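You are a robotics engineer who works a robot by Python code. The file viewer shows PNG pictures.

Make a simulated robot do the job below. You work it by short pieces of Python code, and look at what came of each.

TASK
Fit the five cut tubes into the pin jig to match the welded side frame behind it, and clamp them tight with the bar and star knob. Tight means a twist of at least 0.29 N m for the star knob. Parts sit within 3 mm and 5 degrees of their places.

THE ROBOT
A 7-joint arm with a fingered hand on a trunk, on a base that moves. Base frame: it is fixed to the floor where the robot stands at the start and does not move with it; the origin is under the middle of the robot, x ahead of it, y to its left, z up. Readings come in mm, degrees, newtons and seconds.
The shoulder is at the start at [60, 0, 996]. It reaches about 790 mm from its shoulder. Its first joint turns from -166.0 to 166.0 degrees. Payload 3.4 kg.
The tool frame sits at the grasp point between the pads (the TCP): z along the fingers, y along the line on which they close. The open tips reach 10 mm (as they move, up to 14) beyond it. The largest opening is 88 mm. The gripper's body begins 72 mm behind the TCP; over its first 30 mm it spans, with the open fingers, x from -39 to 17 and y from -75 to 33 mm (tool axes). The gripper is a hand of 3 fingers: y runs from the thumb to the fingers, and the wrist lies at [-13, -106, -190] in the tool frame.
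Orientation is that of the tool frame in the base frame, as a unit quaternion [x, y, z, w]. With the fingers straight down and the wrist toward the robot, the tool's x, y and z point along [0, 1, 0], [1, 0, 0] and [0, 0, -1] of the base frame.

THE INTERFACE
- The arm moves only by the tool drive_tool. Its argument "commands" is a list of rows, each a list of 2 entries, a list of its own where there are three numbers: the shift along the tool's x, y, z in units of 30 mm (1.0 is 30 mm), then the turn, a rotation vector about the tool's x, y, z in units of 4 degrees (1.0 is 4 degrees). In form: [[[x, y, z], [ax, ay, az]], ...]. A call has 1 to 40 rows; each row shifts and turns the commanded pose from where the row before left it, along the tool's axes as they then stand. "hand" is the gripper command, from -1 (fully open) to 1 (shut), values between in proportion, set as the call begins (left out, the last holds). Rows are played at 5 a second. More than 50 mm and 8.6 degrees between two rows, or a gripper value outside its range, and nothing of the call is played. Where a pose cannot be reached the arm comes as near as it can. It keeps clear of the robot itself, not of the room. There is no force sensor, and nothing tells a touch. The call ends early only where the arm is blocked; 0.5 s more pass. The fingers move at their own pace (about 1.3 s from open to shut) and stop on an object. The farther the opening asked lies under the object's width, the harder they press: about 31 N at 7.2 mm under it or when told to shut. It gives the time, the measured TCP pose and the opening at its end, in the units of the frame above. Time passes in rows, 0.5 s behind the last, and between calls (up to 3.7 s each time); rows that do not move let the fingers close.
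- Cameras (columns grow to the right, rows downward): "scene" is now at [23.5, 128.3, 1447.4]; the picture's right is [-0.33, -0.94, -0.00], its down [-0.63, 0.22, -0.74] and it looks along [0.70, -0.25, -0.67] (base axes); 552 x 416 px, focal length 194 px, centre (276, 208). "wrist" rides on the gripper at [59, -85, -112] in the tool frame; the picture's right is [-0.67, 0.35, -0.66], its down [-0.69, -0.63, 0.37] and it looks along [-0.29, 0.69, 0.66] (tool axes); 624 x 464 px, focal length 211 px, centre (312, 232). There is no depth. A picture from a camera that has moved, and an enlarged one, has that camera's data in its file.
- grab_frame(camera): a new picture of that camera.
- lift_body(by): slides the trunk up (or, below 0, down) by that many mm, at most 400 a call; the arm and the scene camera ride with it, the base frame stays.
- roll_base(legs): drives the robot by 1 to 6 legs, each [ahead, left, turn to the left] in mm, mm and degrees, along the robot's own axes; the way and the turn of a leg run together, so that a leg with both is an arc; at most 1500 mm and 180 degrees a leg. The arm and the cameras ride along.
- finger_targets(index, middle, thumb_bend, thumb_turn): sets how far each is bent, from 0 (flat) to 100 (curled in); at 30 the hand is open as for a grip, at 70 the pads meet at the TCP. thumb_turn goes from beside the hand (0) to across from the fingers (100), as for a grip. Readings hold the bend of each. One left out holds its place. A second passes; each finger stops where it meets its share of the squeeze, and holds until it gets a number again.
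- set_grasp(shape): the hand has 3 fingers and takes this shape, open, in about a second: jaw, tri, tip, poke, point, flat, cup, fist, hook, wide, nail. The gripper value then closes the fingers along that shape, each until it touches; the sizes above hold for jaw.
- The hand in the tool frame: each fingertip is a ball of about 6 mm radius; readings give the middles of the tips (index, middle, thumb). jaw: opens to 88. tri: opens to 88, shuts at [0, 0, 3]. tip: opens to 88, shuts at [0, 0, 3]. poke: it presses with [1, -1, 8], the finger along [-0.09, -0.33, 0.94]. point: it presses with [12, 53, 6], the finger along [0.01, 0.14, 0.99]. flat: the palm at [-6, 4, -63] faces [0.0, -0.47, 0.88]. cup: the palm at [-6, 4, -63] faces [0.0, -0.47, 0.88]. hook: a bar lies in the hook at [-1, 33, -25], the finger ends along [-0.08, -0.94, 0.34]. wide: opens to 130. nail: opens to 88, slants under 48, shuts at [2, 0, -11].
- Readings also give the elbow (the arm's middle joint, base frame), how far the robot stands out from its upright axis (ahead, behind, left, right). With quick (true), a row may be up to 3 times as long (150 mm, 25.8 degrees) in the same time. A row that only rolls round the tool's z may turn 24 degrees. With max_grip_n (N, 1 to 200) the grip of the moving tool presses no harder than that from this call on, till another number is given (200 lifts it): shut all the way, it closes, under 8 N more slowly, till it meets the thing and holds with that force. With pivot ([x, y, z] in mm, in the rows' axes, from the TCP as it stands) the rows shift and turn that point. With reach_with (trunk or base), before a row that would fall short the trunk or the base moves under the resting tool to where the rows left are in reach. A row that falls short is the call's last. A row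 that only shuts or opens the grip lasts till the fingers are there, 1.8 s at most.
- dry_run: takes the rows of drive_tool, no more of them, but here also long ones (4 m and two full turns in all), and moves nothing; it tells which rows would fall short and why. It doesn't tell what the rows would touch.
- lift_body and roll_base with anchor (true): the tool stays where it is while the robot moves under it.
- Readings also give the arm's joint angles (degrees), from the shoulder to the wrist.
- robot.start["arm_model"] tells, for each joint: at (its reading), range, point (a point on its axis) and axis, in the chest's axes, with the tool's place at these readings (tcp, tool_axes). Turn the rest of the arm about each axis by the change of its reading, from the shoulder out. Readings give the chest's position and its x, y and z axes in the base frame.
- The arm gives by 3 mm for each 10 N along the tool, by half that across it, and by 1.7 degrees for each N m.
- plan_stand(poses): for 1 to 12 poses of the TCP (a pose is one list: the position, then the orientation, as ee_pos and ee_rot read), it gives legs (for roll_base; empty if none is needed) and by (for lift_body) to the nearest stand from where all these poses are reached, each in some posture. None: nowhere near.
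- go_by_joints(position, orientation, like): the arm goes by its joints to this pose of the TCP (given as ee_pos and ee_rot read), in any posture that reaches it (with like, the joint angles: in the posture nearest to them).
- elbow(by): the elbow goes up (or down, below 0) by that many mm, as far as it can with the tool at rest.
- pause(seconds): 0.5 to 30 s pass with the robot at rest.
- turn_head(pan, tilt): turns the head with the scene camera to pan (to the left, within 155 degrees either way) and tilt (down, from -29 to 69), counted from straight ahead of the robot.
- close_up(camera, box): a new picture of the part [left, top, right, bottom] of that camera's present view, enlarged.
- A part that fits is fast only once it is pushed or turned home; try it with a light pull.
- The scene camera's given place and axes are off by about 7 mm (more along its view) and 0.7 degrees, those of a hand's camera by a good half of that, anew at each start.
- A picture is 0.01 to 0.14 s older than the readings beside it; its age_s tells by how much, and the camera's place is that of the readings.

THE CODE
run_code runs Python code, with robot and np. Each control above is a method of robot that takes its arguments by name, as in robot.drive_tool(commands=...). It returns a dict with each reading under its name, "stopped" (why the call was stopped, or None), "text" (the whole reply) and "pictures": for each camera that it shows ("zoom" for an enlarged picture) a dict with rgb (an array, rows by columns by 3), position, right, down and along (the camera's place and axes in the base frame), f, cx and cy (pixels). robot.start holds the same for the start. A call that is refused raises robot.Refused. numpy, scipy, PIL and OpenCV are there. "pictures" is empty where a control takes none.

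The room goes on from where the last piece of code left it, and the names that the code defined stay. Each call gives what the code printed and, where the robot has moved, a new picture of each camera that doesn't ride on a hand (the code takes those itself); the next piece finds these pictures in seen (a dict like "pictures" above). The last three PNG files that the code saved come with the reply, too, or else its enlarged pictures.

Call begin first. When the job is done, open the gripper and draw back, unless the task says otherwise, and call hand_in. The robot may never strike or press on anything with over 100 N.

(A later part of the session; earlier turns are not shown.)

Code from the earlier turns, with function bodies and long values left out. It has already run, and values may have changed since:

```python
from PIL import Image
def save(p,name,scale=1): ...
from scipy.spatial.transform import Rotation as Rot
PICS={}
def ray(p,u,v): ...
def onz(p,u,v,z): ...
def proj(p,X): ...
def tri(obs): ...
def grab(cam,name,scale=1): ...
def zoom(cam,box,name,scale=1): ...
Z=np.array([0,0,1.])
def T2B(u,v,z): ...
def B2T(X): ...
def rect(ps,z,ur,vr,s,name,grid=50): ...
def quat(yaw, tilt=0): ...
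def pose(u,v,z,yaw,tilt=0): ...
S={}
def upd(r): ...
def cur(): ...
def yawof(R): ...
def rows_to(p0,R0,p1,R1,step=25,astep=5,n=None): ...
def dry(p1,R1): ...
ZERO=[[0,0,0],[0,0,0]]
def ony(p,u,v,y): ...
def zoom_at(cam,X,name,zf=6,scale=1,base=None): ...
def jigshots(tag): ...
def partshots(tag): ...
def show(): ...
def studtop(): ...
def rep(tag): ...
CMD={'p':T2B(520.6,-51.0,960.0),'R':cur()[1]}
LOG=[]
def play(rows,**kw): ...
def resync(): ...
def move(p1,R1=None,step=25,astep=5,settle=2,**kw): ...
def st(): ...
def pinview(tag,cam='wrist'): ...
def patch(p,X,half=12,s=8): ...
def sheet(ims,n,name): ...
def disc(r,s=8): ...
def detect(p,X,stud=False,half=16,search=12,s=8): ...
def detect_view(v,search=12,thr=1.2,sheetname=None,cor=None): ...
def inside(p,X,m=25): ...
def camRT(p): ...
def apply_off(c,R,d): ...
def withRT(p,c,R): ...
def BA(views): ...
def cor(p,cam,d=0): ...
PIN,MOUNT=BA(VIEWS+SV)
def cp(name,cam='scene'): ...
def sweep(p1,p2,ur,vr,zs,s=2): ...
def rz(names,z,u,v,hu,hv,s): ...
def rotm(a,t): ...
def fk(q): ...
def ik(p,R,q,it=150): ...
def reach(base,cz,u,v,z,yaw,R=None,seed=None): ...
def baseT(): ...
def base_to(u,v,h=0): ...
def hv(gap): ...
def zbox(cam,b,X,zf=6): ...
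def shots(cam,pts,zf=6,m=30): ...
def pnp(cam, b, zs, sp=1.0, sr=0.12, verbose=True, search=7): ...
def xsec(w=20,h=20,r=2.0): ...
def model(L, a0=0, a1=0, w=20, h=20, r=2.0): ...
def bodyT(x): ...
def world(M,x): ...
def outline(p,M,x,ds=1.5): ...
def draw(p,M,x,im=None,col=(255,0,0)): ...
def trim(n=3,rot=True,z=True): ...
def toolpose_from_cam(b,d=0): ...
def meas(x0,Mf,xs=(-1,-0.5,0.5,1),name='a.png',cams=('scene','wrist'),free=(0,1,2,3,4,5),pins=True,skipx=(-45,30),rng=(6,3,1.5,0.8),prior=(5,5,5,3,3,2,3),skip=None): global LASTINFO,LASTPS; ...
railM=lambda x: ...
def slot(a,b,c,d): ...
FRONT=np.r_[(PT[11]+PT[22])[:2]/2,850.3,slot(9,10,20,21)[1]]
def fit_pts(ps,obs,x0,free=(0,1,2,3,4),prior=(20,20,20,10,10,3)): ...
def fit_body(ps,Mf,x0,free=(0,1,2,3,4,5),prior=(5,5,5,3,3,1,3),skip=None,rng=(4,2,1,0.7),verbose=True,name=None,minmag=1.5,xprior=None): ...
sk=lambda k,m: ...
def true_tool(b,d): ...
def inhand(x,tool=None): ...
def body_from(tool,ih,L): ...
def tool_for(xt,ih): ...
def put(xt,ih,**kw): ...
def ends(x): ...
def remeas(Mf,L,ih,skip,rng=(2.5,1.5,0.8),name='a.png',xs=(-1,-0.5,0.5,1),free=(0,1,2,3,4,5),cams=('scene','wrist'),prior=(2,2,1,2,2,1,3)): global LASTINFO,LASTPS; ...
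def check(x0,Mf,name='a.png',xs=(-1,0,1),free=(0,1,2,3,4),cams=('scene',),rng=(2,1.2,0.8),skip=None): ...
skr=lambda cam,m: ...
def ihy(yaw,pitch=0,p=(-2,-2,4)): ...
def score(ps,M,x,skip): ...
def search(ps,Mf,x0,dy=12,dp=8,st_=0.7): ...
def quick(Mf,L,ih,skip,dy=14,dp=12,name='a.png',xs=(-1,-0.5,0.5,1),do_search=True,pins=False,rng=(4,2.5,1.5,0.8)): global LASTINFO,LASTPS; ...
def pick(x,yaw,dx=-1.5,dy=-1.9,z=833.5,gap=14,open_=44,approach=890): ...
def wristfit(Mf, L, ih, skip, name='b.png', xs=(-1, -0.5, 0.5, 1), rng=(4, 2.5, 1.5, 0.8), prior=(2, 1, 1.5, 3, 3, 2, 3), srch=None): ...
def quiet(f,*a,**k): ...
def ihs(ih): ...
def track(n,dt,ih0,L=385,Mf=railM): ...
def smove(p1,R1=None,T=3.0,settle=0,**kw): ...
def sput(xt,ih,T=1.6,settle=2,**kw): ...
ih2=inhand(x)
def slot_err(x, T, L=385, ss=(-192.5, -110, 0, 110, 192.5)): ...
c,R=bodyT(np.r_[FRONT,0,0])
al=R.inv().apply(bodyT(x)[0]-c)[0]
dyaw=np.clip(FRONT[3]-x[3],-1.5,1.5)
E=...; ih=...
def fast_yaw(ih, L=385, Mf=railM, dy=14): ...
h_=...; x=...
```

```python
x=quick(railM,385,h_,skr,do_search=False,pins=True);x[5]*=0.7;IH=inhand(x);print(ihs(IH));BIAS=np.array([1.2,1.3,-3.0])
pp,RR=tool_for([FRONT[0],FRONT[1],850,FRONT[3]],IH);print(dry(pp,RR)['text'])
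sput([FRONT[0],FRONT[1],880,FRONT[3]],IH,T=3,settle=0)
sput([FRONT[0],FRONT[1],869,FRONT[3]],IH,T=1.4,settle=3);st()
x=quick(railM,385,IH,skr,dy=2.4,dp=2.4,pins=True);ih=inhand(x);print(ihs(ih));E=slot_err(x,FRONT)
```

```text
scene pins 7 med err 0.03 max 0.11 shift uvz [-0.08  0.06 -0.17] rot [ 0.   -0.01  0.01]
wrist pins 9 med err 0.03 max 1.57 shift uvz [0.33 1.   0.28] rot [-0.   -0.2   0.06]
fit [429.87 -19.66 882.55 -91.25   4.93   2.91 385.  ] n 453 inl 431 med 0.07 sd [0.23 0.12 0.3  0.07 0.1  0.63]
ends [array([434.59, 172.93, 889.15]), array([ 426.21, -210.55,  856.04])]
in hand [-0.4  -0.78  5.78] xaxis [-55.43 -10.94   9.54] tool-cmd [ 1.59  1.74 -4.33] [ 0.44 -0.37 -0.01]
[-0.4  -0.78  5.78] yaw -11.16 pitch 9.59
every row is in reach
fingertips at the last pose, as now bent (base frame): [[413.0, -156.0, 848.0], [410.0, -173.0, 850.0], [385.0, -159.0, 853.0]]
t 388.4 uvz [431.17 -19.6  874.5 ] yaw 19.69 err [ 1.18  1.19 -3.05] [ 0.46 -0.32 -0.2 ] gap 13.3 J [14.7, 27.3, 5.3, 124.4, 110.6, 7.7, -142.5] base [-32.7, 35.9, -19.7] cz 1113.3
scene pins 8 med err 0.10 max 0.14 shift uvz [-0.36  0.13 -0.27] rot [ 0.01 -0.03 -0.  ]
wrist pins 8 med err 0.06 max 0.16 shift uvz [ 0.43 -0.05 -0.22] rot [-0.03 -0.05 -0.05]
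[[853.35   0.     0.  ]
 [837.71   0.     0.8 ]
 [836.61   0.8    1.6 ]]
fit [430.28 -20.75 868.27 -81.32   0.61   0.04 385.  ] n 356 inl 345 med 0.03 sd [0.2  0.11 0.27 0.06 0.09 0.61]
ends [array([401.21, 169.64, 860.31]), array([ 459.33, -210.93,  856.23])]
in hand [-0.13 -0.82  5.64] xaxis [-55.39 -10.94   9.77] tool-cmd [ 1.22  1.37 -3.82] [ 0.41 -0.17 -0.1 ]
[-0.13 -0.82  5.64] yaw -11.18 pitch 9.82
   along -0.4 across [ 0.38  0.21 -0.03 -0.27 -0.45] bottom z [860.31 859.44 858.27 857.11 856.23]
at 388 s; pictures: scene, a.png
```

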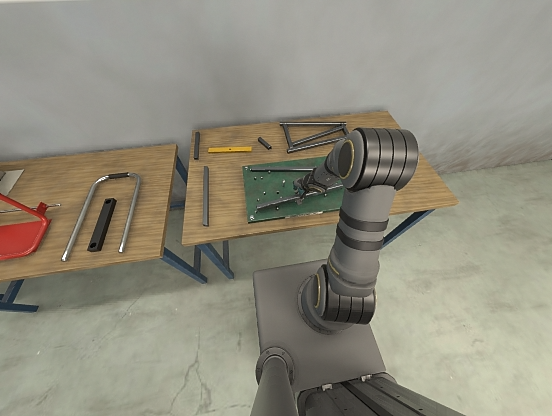

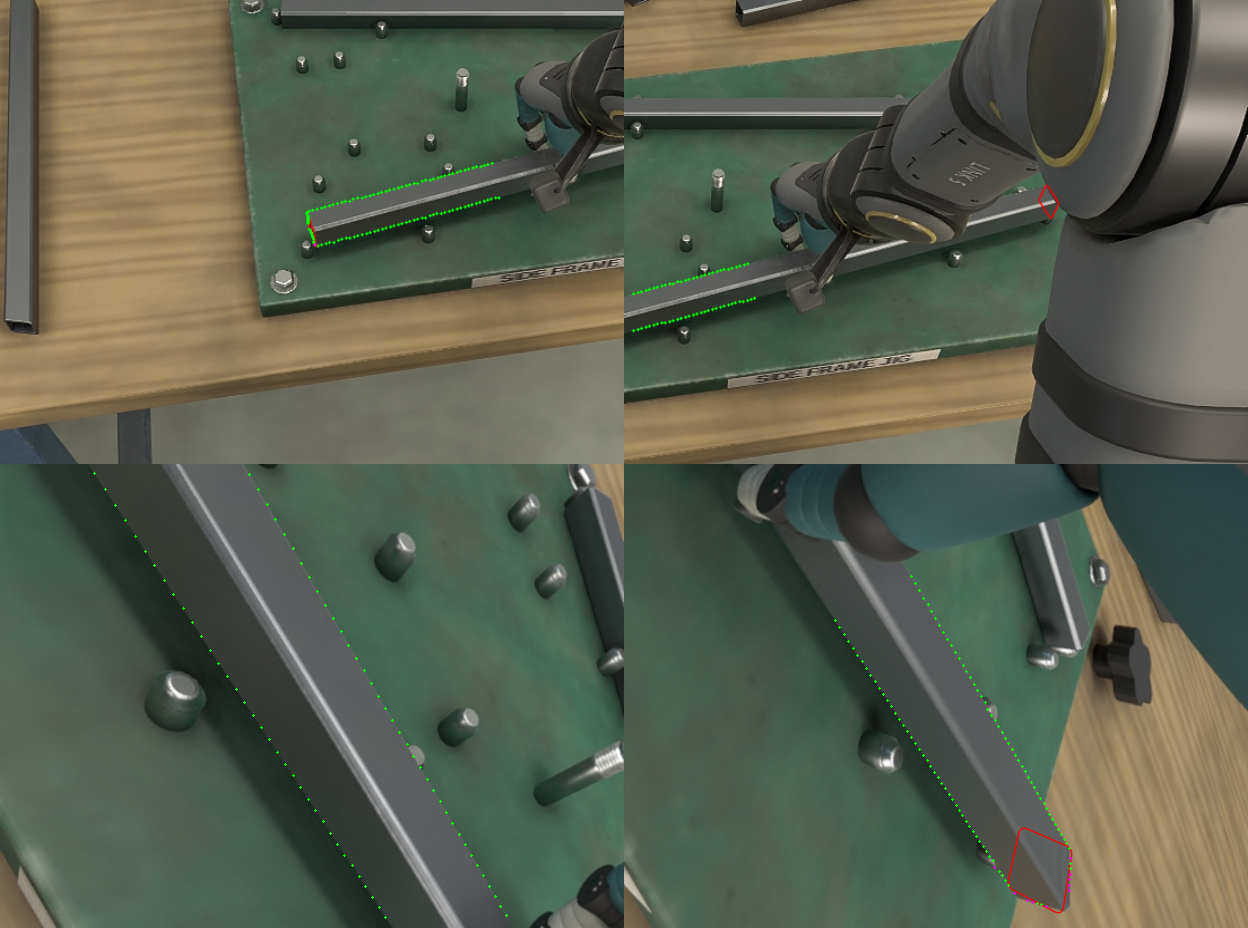

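```python
move(CMD['p']-Z*11,step=1.5,settle=2);st()
x=quick(railM,385,ih,skr,do_search=False,pins=True);ih=inhand(x);print(ihs(ih));E=slot_err(x,FRONT)
if x[2]<859 and abs(x[4])<1.2:
    move(CMD['p']-Z*(x[2]-849.7),step=1.5,settle=2);st()
    x=quick(railM,385,ih,skr,do_search=False,pins=True);ih=inhand(x);print(ihs(ih));E=slot_err(x,FRONT)
```

```text
t 390.5 uvz [430.14 -19.96 863.3 ] yaw 19.83 err [ 0.15  0.82 -3.25] [ 0.3  -0.1  -0.05] gap 13.3 J [10.0, 29.3, 0.3, 123.9, 116.7, 10.1, -147.3] base [-32.7, 35.9, -19.7] cz 1113.3
scene pins 8 med err 0.09 max 0.20 shift uvz [-0.16  0.05 -0.49] rot [-0.02 -0.02  0.04]
wrist pins 10 med err 0.03 max 0.08 shift uvz [-0.07 -0.68 -0.65] rot [ 0.01 -0.12 -0.06]
fit [431.22 -21.27 857.38 -81.32   0.26  -1.15 385.  ] n 465 inl 427 med 0.06 sd [0.19 0.16 0.26 0.05 0.08 0.63]
ends [array([401.97, 169.04, 848.25]), array([ 460.06, -211.55,  846.52])]
in hand [-0.84 -0.69  6.  ] xaxis [-55.43 -11.     9.45] tool-cmd [ 1.8   1.54 -3.44] [ 0.38 -0.16 -0.08]
[-0.84 -0.69  6.  ] yaw -11.22 pitch 9.49
   along 0.3 across [1.04 0.86 0.61 0.37 0.18] bottom z [848.25 847.88 847.38 846.89 846.52]
t 392.8 uvz [431.01 -17.64 857.4 ] yaw 19.85 err [ 1.02  3.14 -1.47] [ 0.36 -0.26 -0.04] gap 14.6 J [7.0, 30.6, -2.7, 123.8, 120.6, 11.9, -150.2] base [-32.8, 35.9, -19.6] cz 1113.3
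scene pins 10 med err 0.12 max 0.17 shift uvz [-0.62  0.07 -0.  ] rot [ 0.01 -0.03 -0.01]
wrist pins 12 med err 0.07 max 0.16 shift uvz [ 1.18  0.32 -1.18] rot [-0.05 -0.13  0.1 ]
fit [431.72 -22.15 851.78 -81.32  -0.18   1.06 385.  ] n 303 inl 268 med 0.08 sd [0.19 0.16 0.27 0.06 0.09 0.66]
ends [array([402.85, 168.14, 841.17]), array([ 460.95, -212.45,  842.38])]
in hand [-2.7  -1.09  5.08] xaxis [-55.49 -11.07   9.01] tool-cmd [ 1.97  2.35 -2.58] [ 0.42 -0.36 -0.05]
[-2.7  -1.09  5.08] yaw -11.28 pitch 9.05
   along 1.2 across [1.78 1.6  1.35 1.11 0.93] bottom z [841.17 841.43 841.78 842.12 842.38]
at 393 s; pictures: scene, a.png
```

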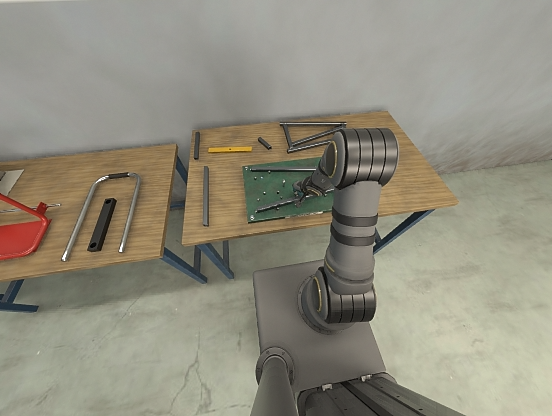

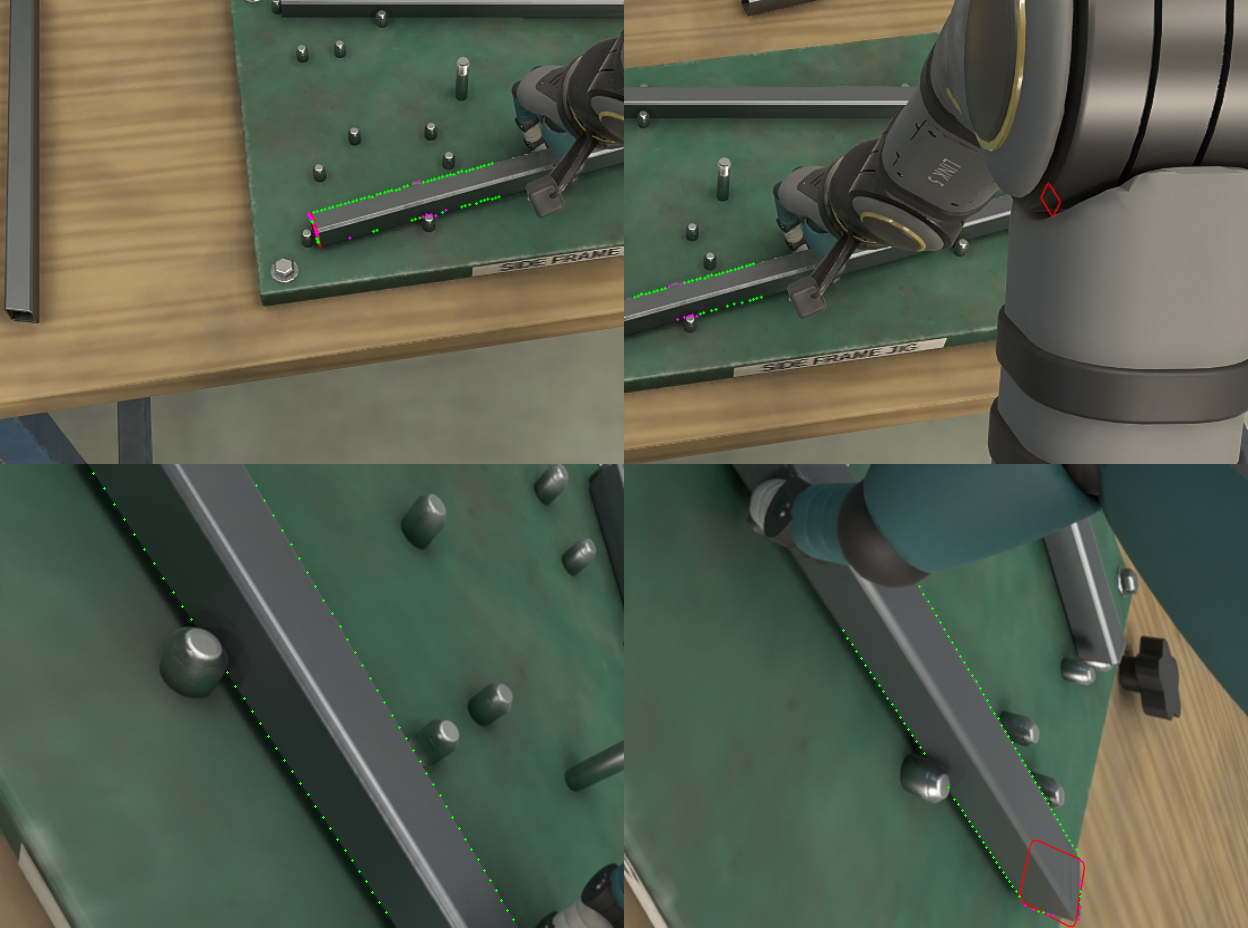

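```python
play([ZERO]*6,hand=hv(42));st();print(S['shape'],S['bend'])
move(CMD['p']+Z*50,step=6)
smove(T2B(470,-60,970),quat(60),T=3,settle=2);st()
x=check(np.r_[FRONT,0,0,385],railM,cams=('scene','wrist'));slot_err(x,FRONT);
```

```text
t 395.1 uvz [429.72 -19.69 855.  ] yaw 19.84 err [-0.27  1.1  -3.87] [ 0.41 -0.15 -0.05] gap 42.4 J [6.8, 31.0, -3.0, 123.7, 120.8, 12.0, -150.4] base [-32.7, 35.9, -19.7] cz 1113.3
jaw [51.0, 51.0, 51.0, 100.0]
t 400.9 uvz [470.85 -59.44 966.7 ] yaw 60.11 err [ 0.85  0.56 -3.3 ] [ 0.21 -0.25  0.11] gap 42.4 J [23.8, 33.8, 0.3, 92.2, 45.0, 58.4, -109.6] base [-32.7, 35.9, -19.7] cz 1114.3
scene pins 15 med err 0.08 max 0.24 shift uvz [-0.7   0.28 -0.18] rot [-0.   -0.04 -0.01]
wrist pins 15 med err 0.10 max 0.19 shift uvz [-0.54  1.59 -1.04] rot [ 0.03  0.   -0.09]
fit [430.47 -22.73 849.03 -81.11   0.15   0.   385.  ] n 780 inl 559 med 0.27 sd [0.07 0.09 0.12 0.03 0.05]
   along 1.6 across [-0.43 -0.31 -0.16 -0.    0.12] bottom z [839.52 839.31 839.03 838.75 838.54]
at 401 s; pictures: scene, a.png
```

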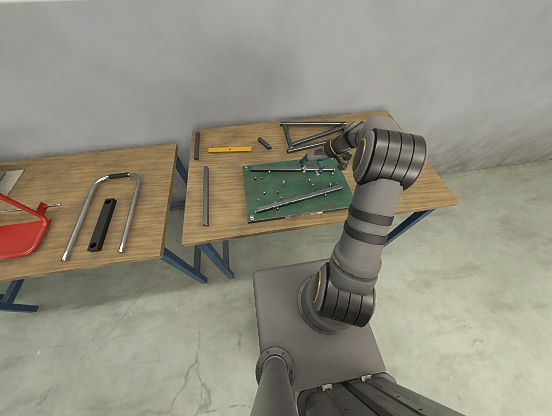

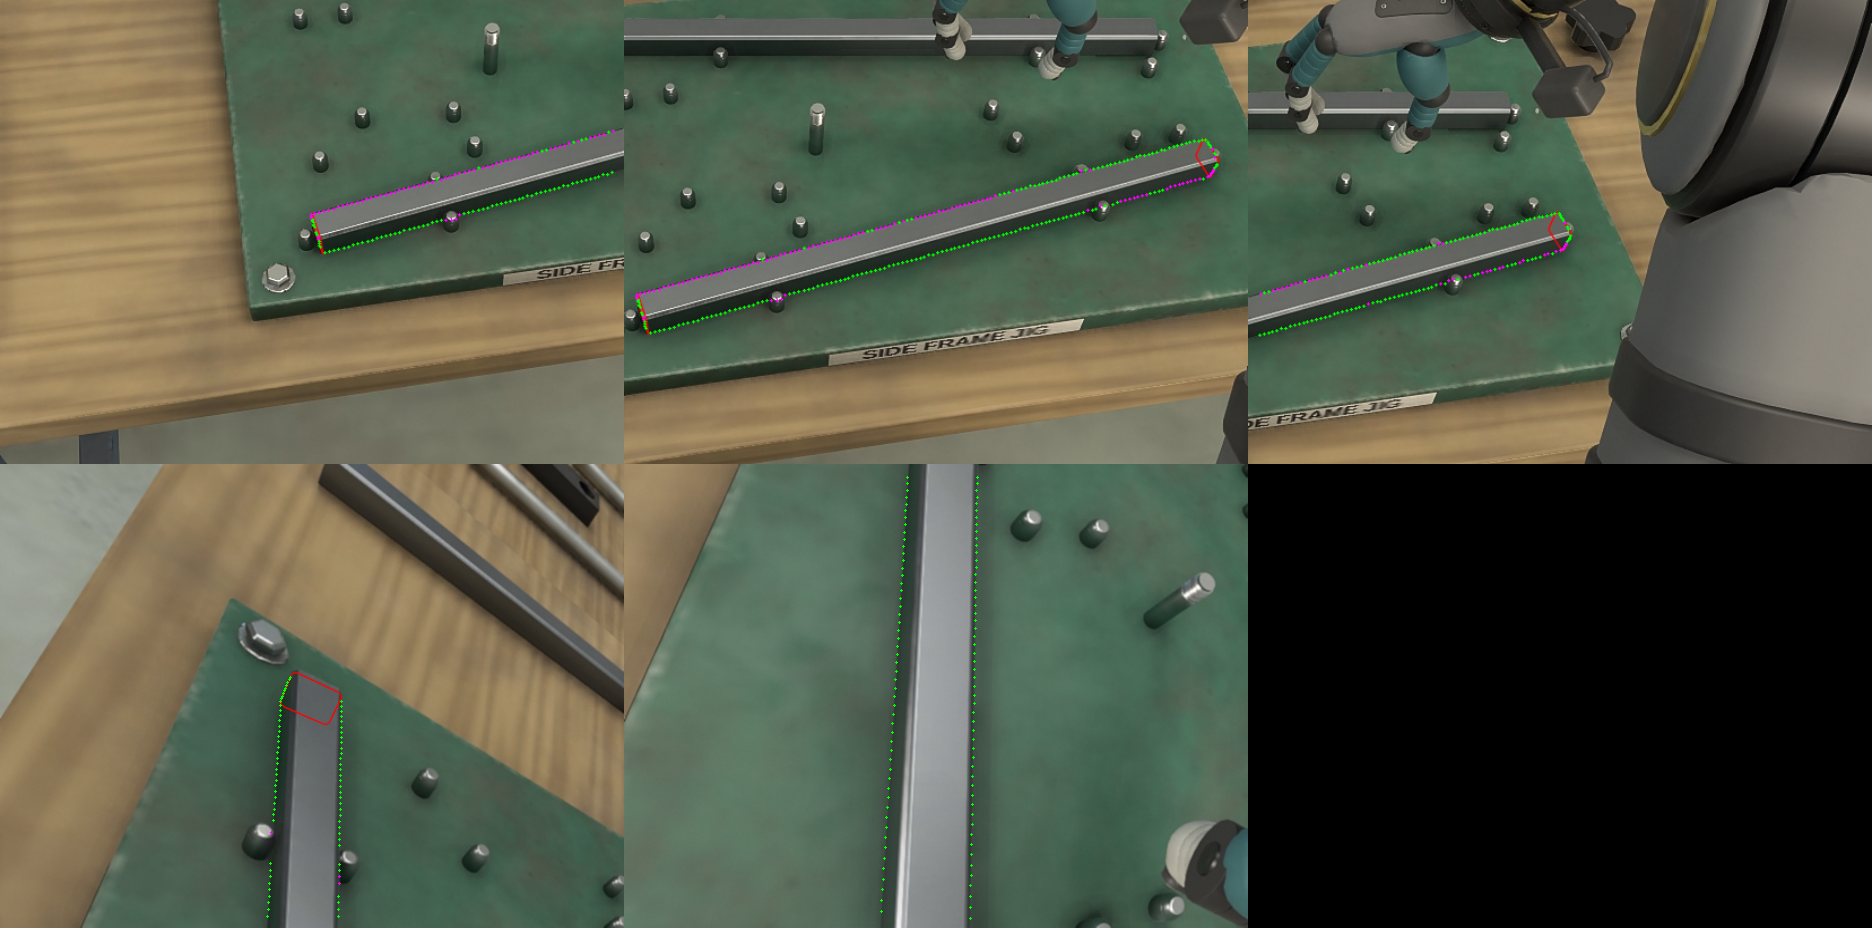

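```python
smove(T2B(480,60,1000),quat(50),T=2)
for n in (50,56,60,63,65,67,70):
    upd(robot.finger_targets(index=n,middle=n,thumb_bend=n));print(n,S['finger_gap'],S['bend'],S['fingertips'],S['shape'])
for g in (40,20,15,10):
    play([ZERO]*5,hand=hv(g));print('hand',g,S['finger_gap'],S['bend'],S['fingertips'],S['shape'])
play([ZERO]*3,hand=hv(42))
```

```text
50 41.3 [50.0, 50.0, 50.0, 100.0] [[5.2, 28.8, 2.3], [-9.4, 28.2, 3.2], [-0.4, -28.1, 1.9]] fingers
56 29.4 [56.0, 56.0, 54.0, 100.0] [[5.3, 21.8, 3.9], [-9.1, 20.5, 3.2], [1.3, -23.1, 1.7]] fingers
60 19.8 [60.0, 60.0, 59.0, 100.0] [[4.5, 16.6, 3.2], [-10.2, 16.3, 2.8], [0.9, -18.5, 2.7]] fingers
63 14.2 [63.0, 64.0, 62.0, 100.0] [[4.4, 14.6, 2.8], [-10.0, 13.1, 3.1], [1.1, -15.5, 2.6]] fingers
65 9.6 [65.0, 65.0, 64.0, 100.0] [[5.6, 11.1, 3.8], [-10.3, 11.0, 3.0], [2.2, -12.9, 3.4]] fingers
67 5.3 [67.0, 67.0, 66.0, 100.0] [[4.7, 10.3, 2.8], [-9.8, 9.3, 3.1], [2.3, -10.1, 2.9]] fingers
70 0.0 [70.0, 70.0, 69.0, 100.0] [[5.2, 5.6, 2.3], [-10.1, 7.4, 3.6], [2.1, -6.7, 3.8]] fingers
hand 40 38.2 [52.0, 52.0, 53.0, 100.0] [[4.6, 26.3, 2.3], [-10.0, 26.0, 2.3], [0.4, -26.0, 3.0]] jaw
hand 20 19.8 [61.0, 61.0, 61.0, 100.0] [[5.0, 16.3, 3.7], [-8.9, 15.6, 2.9], [0.0, -16.8, 1.5]] jaw
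hand 15 13.4 [63.0, 63.0, 63.0, 100.0] [[4.8, 12.2, 3.0], [-8.8, 13.0, 3.9], [0.0, -13.5, 1.5]] jaw
hand 10 10.0 [66.0, 66.0, 66.0, 100.0] [[4.6, 10.3, 3.1], [-8.9, 10.9, 2.5], [-0.5, -10.0, 2.3]] jaw
at 417 s; pictures: scene
```

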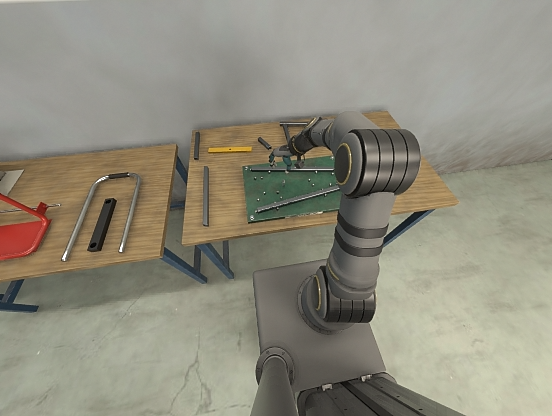

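```python
smove(T2B(430,110,1000),quat(70),T=2);st()
base_to(60,128);base_to(230,128);print(S['stands out'],S['trunk travel left (down, up)'])
base_to(316,128);print(S['stands out'],S['trunk travel left (down, up)']);resync()
upd(robot.turn_head(pan=20,tilt=58))
print(dry(T2B(868,440,833),quat(90))['text'])
grab('scene','a',1.6)
```

```text
t 419.8 uvz [431.23 109.95 998.4 ] yaw 69.73 err [ 1.23 -0.05 -1.6 ] [-0.    0.   -0.27] gap 41.2 J [9.7, 19.5, 8.8, 108.1, 44.6, 49.1, -100.7] base [-32.7, 35.9, -19.7] cz 1114.3
base [ 58.4 124.3   0.1] ee-cmd [ 1.45  3.86 -2.4 ] dyaw -0.53
base [232.5 128.6   0.1] ee-cmd [-1.63  1.18 -2.4 ] dyaw -0.53
[509.0, 275.0, 276.0, 279.0] [-587.0, 3.0]
base [319.4 125.9  -0.3] ee-cmd [-3.45  6.07 -2.5 ] dyaw -0.17
[509.0, 268.0, 276.0, 279.0] [-587.0, 3.0]
every row is in reach
fingertips at the last pose, as now bent (base frame): [[969.0, 152.0, 831.0], [983.0, 147.0, 831.0], [956.0, 98.0, 832.0]]
at 428 s; pictures: scene, a.png
```

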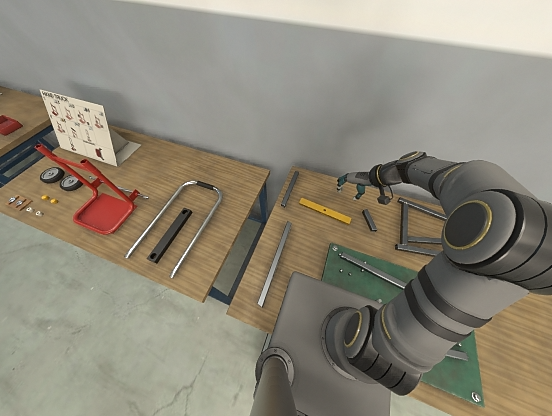

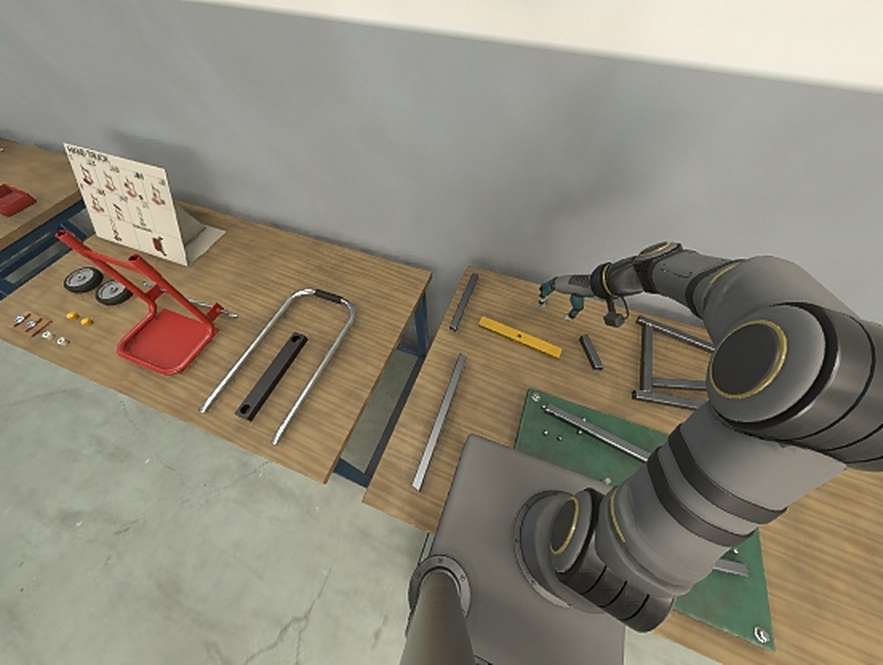

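```python
crossM=lambda x:model(x[6],9.08,-9.08)   # long side at body -y
LC=meas(np.r_[869.5,438.6,830.2,-0.2,0,0,201],crossM,xs=(0,),cams=('scene',),free=(0,1,3,6),rng=(3,1.5,0.8),skip=lambda k,m:False,name=None);p1=LASTPS[0];dS=LASTINFO['scene'][1]
SC=meas(np.r_[825.5,83,830.2,29.6,0,0,96],crossM,xs=(0,),cams=('scene',),free=(0,1,3,6),rng=(3,1.5,0.8),skip=lambda k,m:False,name=None);p2=LASTPS[0]
b=robot.grab_frame(camera='scene')['pictures']['scene'];p3=cor(zbox('scene',cor(b,'scene'),T2B(800,265,832)),'scene',dS);PICS['bar1']=p3
Image.fromarray(np.concatenate([rect([p1],840.2,(755,985),(410,465),4,None,10),rect([p2],840.2,(755,985),(35,130),4,None,10)],1)).save('a.png')
smove(T2B(840,400,920),quat(90),T=3);smove(T2B(868,440,880),T=1.4,settle=2);st();print(S['trunk travel left (down, up)'])
grab('wrist','b',1.5)
```

```text
scene pins 5 med err 0.12 max 0.21 shift uvz [0.53 0.39 0.46] rot [-0.05 -0.02 -0.04]
fit [870.4  438.89 830.2   -0.22   0.     0.   201.15] n 162 inl 162 med 0.01 sd [0.13 0.04 0.04 0.27]
scene pins 5 med err 0.13 max 0.21 shift uvz [0.57 0.51 0.4 ] rot [-0.05 -0.02 -0.05]
fit [825.79  82.79 830.2   29.72   0.     0.    95.45] n 102 inl 102 med 0.16 sd [0.09 0.07 0.15 0.18]
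t 434.7 uvz [867.68 440.93 881.9 ] yaw 89.80 err [-0.32  0.93  1.9 ] [-0.21 -0.15 -0.2 ] gap 41.2 J [-17.0, 66.9, 11.5, 51.7, 30.7, 52.1, -86.8] base [343.1, 12.1, -19.8] cz 1114.7
[-587.0, 3.0]
at 435 s; pictures: scene, a.png, b.png
```

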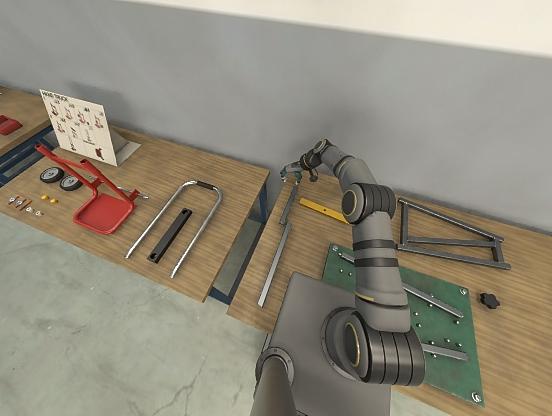

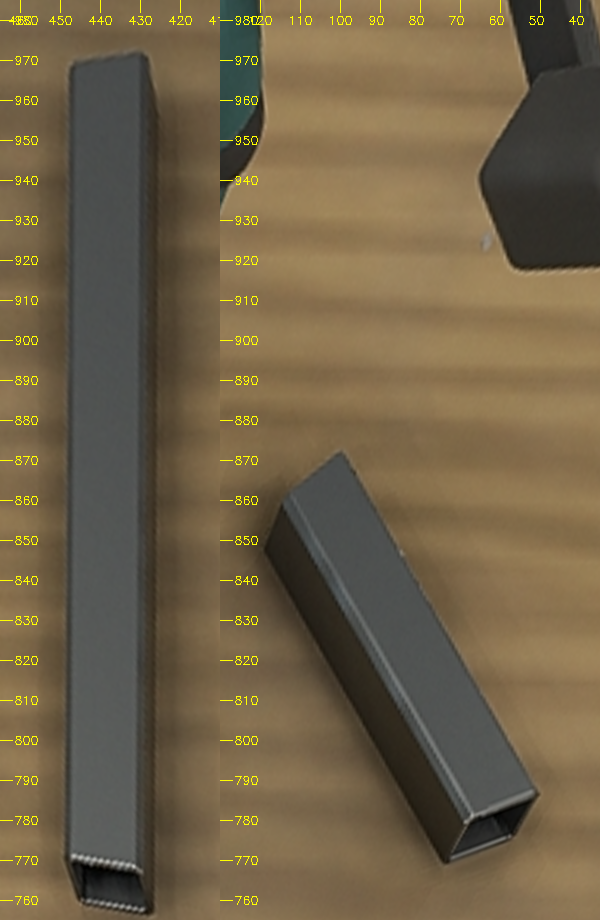

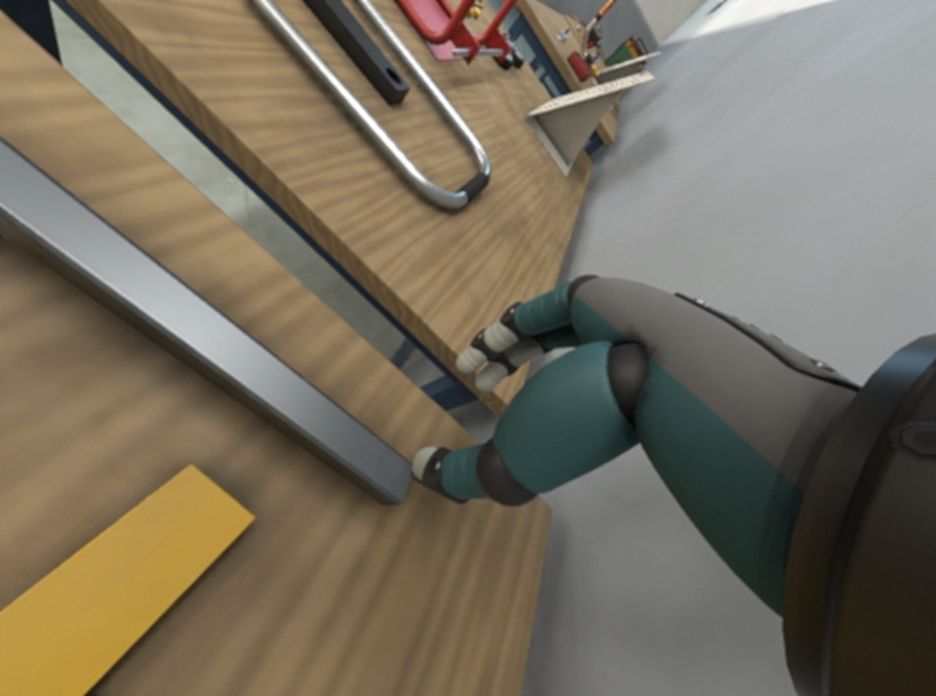

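```python
def pick(x,yaw,dx=-1.5,dy=-1.0,z=833.5,open_=42,approach=880,n=(67,67,67)):
    R=quat(yaw);p=T2B(x[0],x[1],0)-R.apply([dx,dy,0])
    move(p+Z*approach,R,hand=hv(open_));move(p+Z*(z+25),step=8);move(p+Z*(z+12),step=3);st();trim(2)
    move(p+Z*z,step=2);st()
    upd(robot.finger_targets(index=n[0],middle=n[1],thumb_bend=n[2]));upd(robot.pause(seconds=0.5));print(S['finger_gap'],S['fingertips'],S['bend'])
pick(LC,89.8,dx=-1)
smove(CMD['p']+Z*20,T=1.2,settle=2);st()
skc=lambda cam,m:(-20<m[0]<90) if cam=='scene' else (-25<m[0]<70)
ih=ihy(0,0,(-1,-1,3.5))
for i in range(3):
    x=quick(crossM,201.2,ih,skc,dy=4,dp=4,do_search=(i==0),xs=(-1,0,1));ih=inhand(x);print(ihs(ih),S['finger_gap'],S['bend'])
    if i<2: upd(robot.pause(seconds=2))
```

```text
t 438.0 uvz [870.21 439.17 849.8 ] yaw 89.92 err [ 0.81 -0.72  4.3 ] [-0.32 -0.17  0.12] gap 41.3 J [-17.1, 72.1, 11.7, 48.2, 30.4, 50.8, -88.0] base [343.1, 12.1, -19.8] cz 1114.7
t 440.1 uvz [870.35 438.48 849.4 ] yaw 89.57 err [ 0.95 -1.41 15.9 ] [-0.91 -0.45 -0.28] gap 42.8 J [-18.0, 73.0, 10.9, 46.4, 29.8, 51.2, -86.8] base [343.1, 12.1, -19.8] cz 1114.0
18.9 [[5.2, 9.3, 3.4], [-8.9, 8.6, 2.2], [1.3, -24.8, 2.7]] [67.0, 67.0, 57.0, 100.0]
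t 443.3 uvz [869.66 440.14 853.2 ] yaw 89.80 err [ 0.25  0.25 -0.3 ] [ 0.18 -0.03 -0.06] gap 3.3 J [-16.8, 71.2, 12.2, 49.2, 30.3, 50.6, -88.0] base [343.2, 12.2, -19.8] cz 1114.2
[[392.69  -0.8    4.  ]
 [392.6   -0.     4.  ]
 [389.17   3.2   -0.8 ]]
fit [869.62 436.31 851.34   0.85   5.21  -0.64 201.2 ] n 166 inl 124 med 0.19 sd [0.14 0.1  0.15 0.08 0.07 0.97]
ends [array([768.54, 434.69, 850.52]), array([968.88, 437.67, 832.25])]
in hand [ 1.73 -2.63  1.15] xaxis [-57.04   1.04   5.28] tool-cmd [ 1.94 -0.96 -1.01] [ 0.21  0.03 -0.04]
[ 1.73 -2.63  1.15] yaw 1.04 pitch 5.29 3.3 [67.0, 67.0, 67.0, 100.0]
fit [869.29 436.21 851.41   0.82   5.18   0.26 201.2 ] n 164 inl 122 med 0.19 sd [0.15 0.11 0.16 0.07 0.07 1.02]
ends [array([768.21, 434.81, 850.54]), array([968.57, 437.66, 832.36])]
in hand [ 1.97 -2.53  0.87] xaxis [-57.05   1.     5.23] tool-cmd [ 1.87 -1.17 -1.22] [ 0.22  0.05 -0.05]
[ 1.97 -2.53  0.87] yaw 1.01 pitch 5.24 3.3 [67.0, 67.0, 66.0, 100.0]
fit [868.93 436.06 851.76   0.84   5.26   1.23 201.2 ] n 168 inl 130 med 0.20 sd [0.14 0.1  0.15 0.07 0.07 0.93]
ends [array([767.84, 434.79, 851.03]), array([968.18, 437.73, 832.58])]
in hand [ 2.34 -2.67  0.42] xaxis [-57.04   1.03   5.31] tool-cmd [ 1.87 -1.17 -1.32] [ 0.22  0.05 -0.05]
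[ 2.34 -2.67  0.42] yaw 1.04 pitch 5.31 3.3 [67.0, 67.0, 66.0, 100.0]
at 447 s; pictures: scene, a.png
```

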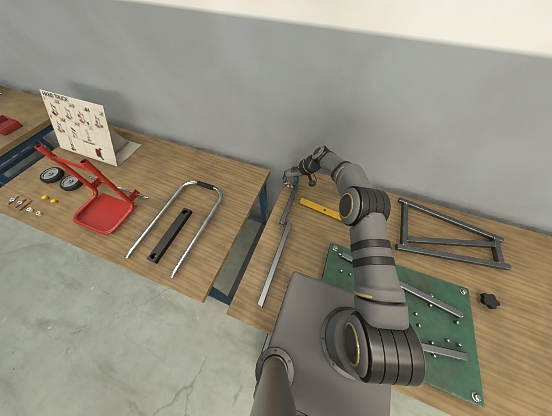

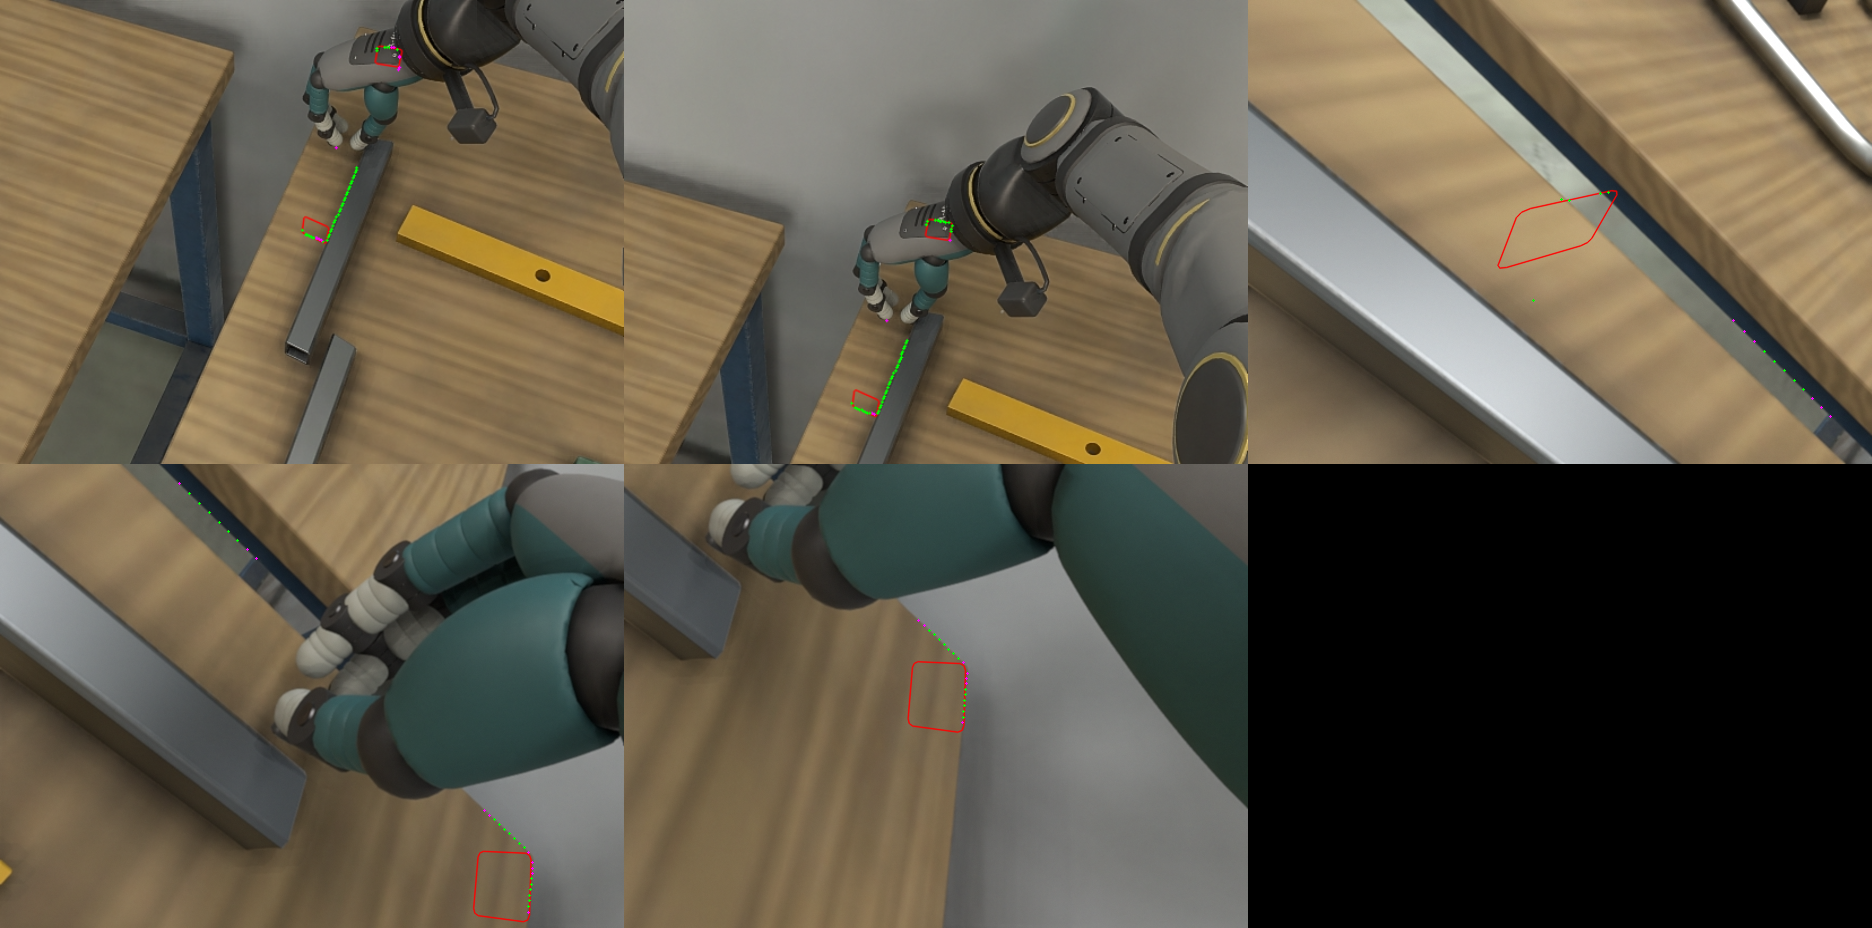

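```python
smove(CMD['p']+Z*50,T=1.2,hand=hv(42));smove(T2B(800,330,960),T=2,settle=2);st()
b,zs=shots('scene',list(PIN));d=pnp('scene',b,zs);ps=[cor(b,'scene',d)]
for u,v in [(780,400),(800,230),(850,50),(550,380),(850,-200),(620,-295)]:
    ps.append(cor(zbox('scene',cor(b,'scene'),T2B(u,v,835),zf=4),'scene',d))
rect(ps,840.2,(330,1020),(-430,480),1.5,'a.png',50);
```

```text
t 451.4 uvz [798.34 329.38 957.2 ] yaw 89.80 err [-1.66 -0.62 -2.8 ] [ 0.18 -0.03 -0.06] gap 41.6 J [-1.3, 35.5, 14.3, 92.8, 37.2, 50.0, -101.3] base [343.1, 12.1, -19.8] cz 1116.1
scene pins 9 med err 0.12 max 0.23 shift uvz [0.33 0.14 0.64] rot [-0.03 -0.02 -0.02]
at 451 s; pictures: scene, a.png
```

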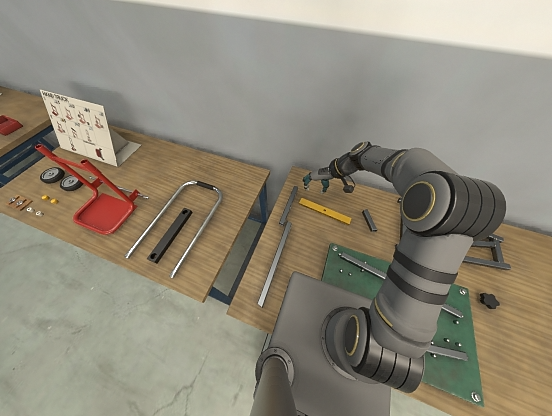

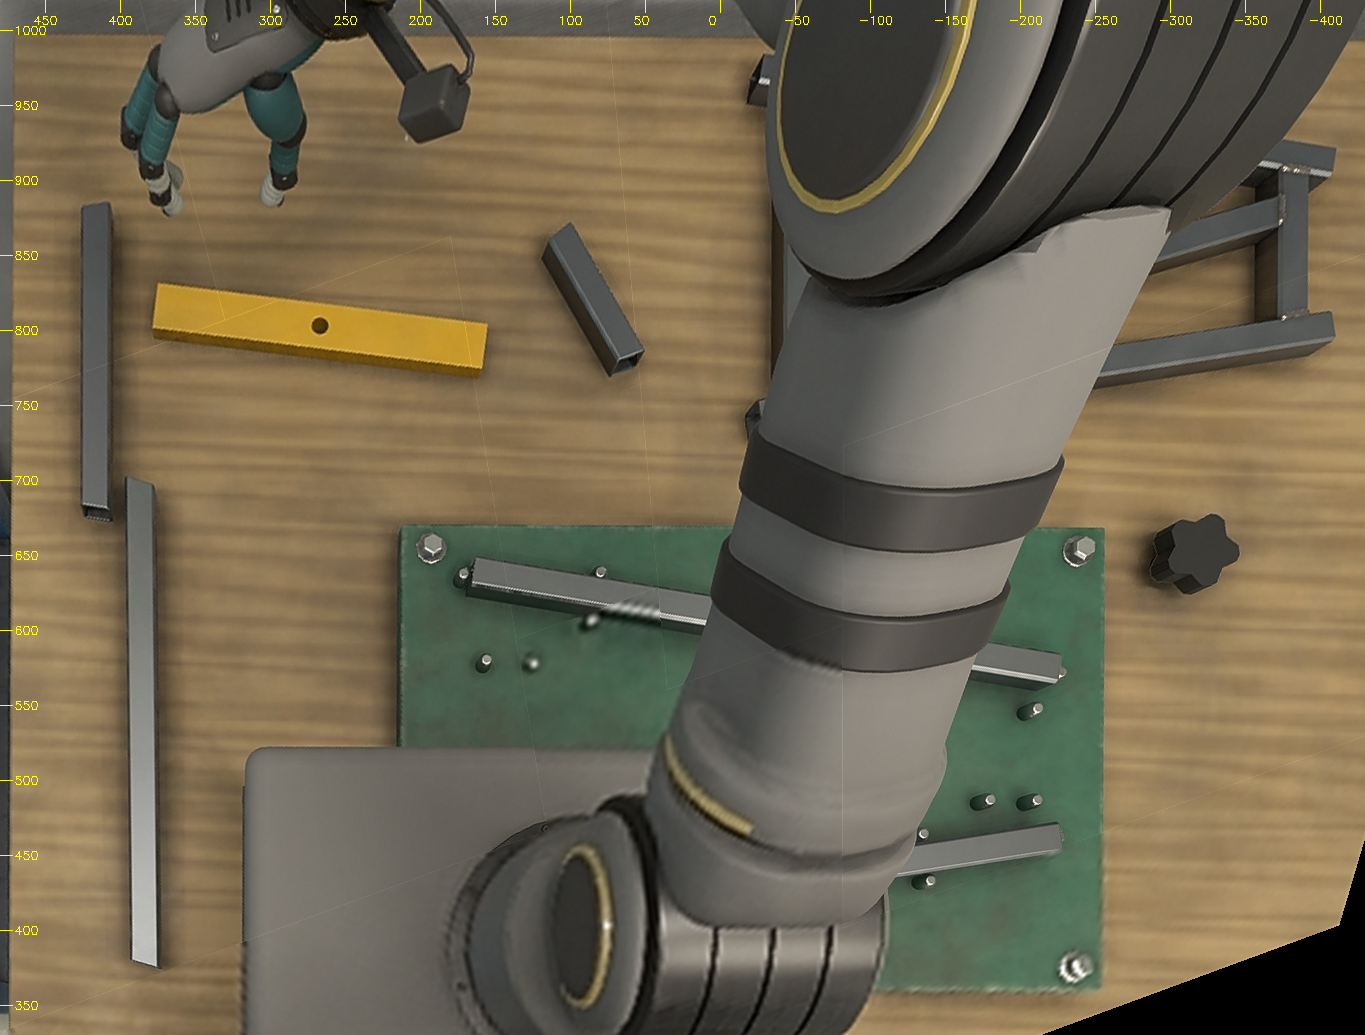

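```python
LC=meas(np.r_[783.5,416,830.2,-0.2,0,0,201.2],crossM,xs=(0,),cams=('scene',),free=(0,1,3),rng=(4,3,1.5,0.8),skip=lambda k,m:False,name=None)
def hover(x,yaw,Mf,dx=-1.5,dy=-1.0,open_=40,z=862,skip=None,xs=(-1,0,1)):
    R=quat(yaw);p=T2B(x[0],x[1],0)-R.apply([dx,dy,0])
    smove(p+Z*(z+30),R,T=2,hand=hv(open_));move(p+Z*z,step=6);st()
    return meas(x,Mf,xs=xs,cams=('scene','wrist'),free=(0,1,3),rng=(4,2.5,1.5,0.8),skip=skip or (lambda k,m:False),pins=False)
def down_grip(x,yaw,dx=-1.5,dy=-1.0,z=833.5,n=(67,67,67)):
    R=quat(yaw);p=T2B(x[0],x[1],0)-R.apply([dx,dy,0])
    move(p+Z*(z+20),R,step=4);trim(2)
    for zz in (z+11,z+5,z):
        move(p+Z*zz,step=2.5,settle=1);st()
        if LOG[-1][0][2]>3.5: print('TOUCH? stop');move(CMD['p']+Z*15);return False
    upd(robot.finger_targets(index=n[0],middle=n[1],thumb_bend=n[2]));upd(robot.pause(seconds=0.5));print(S['finger_gap'],S['fingertips'],S['bend']);return True
x=hover(LC,89.8,crossM,dx=-1,open_=38)
```

```text
scene pins 9 med err 0.12 max 0.23 shift uvz [0.33 0.14 0.64] rot [-0.03 -0.02 -0.02]
fit [783.94 416.92 830.2   -0.09   0.     0.   201.2 ] n 119 inl 116 med 0.11 sd [0.12 0.05 0.05]
t 455.6 uvz [782.9  418.23 860.9 ] yaw 89.80 err [-0.05  0.3  -1.1 ] [0.32 0.17 0.  ] gap 37.8 J [-10.2, 51.6, 18.1, 87.5, 38.2, 34.8, -100.3] base [343.1, 12.1, -19.8] cz 1116.2
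fit [785.16 416.5  830.2   -0.66   0.     0.   201.2 ] n 325 inl 127 med 0.48 sd [0.12 0.05 0.04]
at 456 s; pictures: scene, a.png
```

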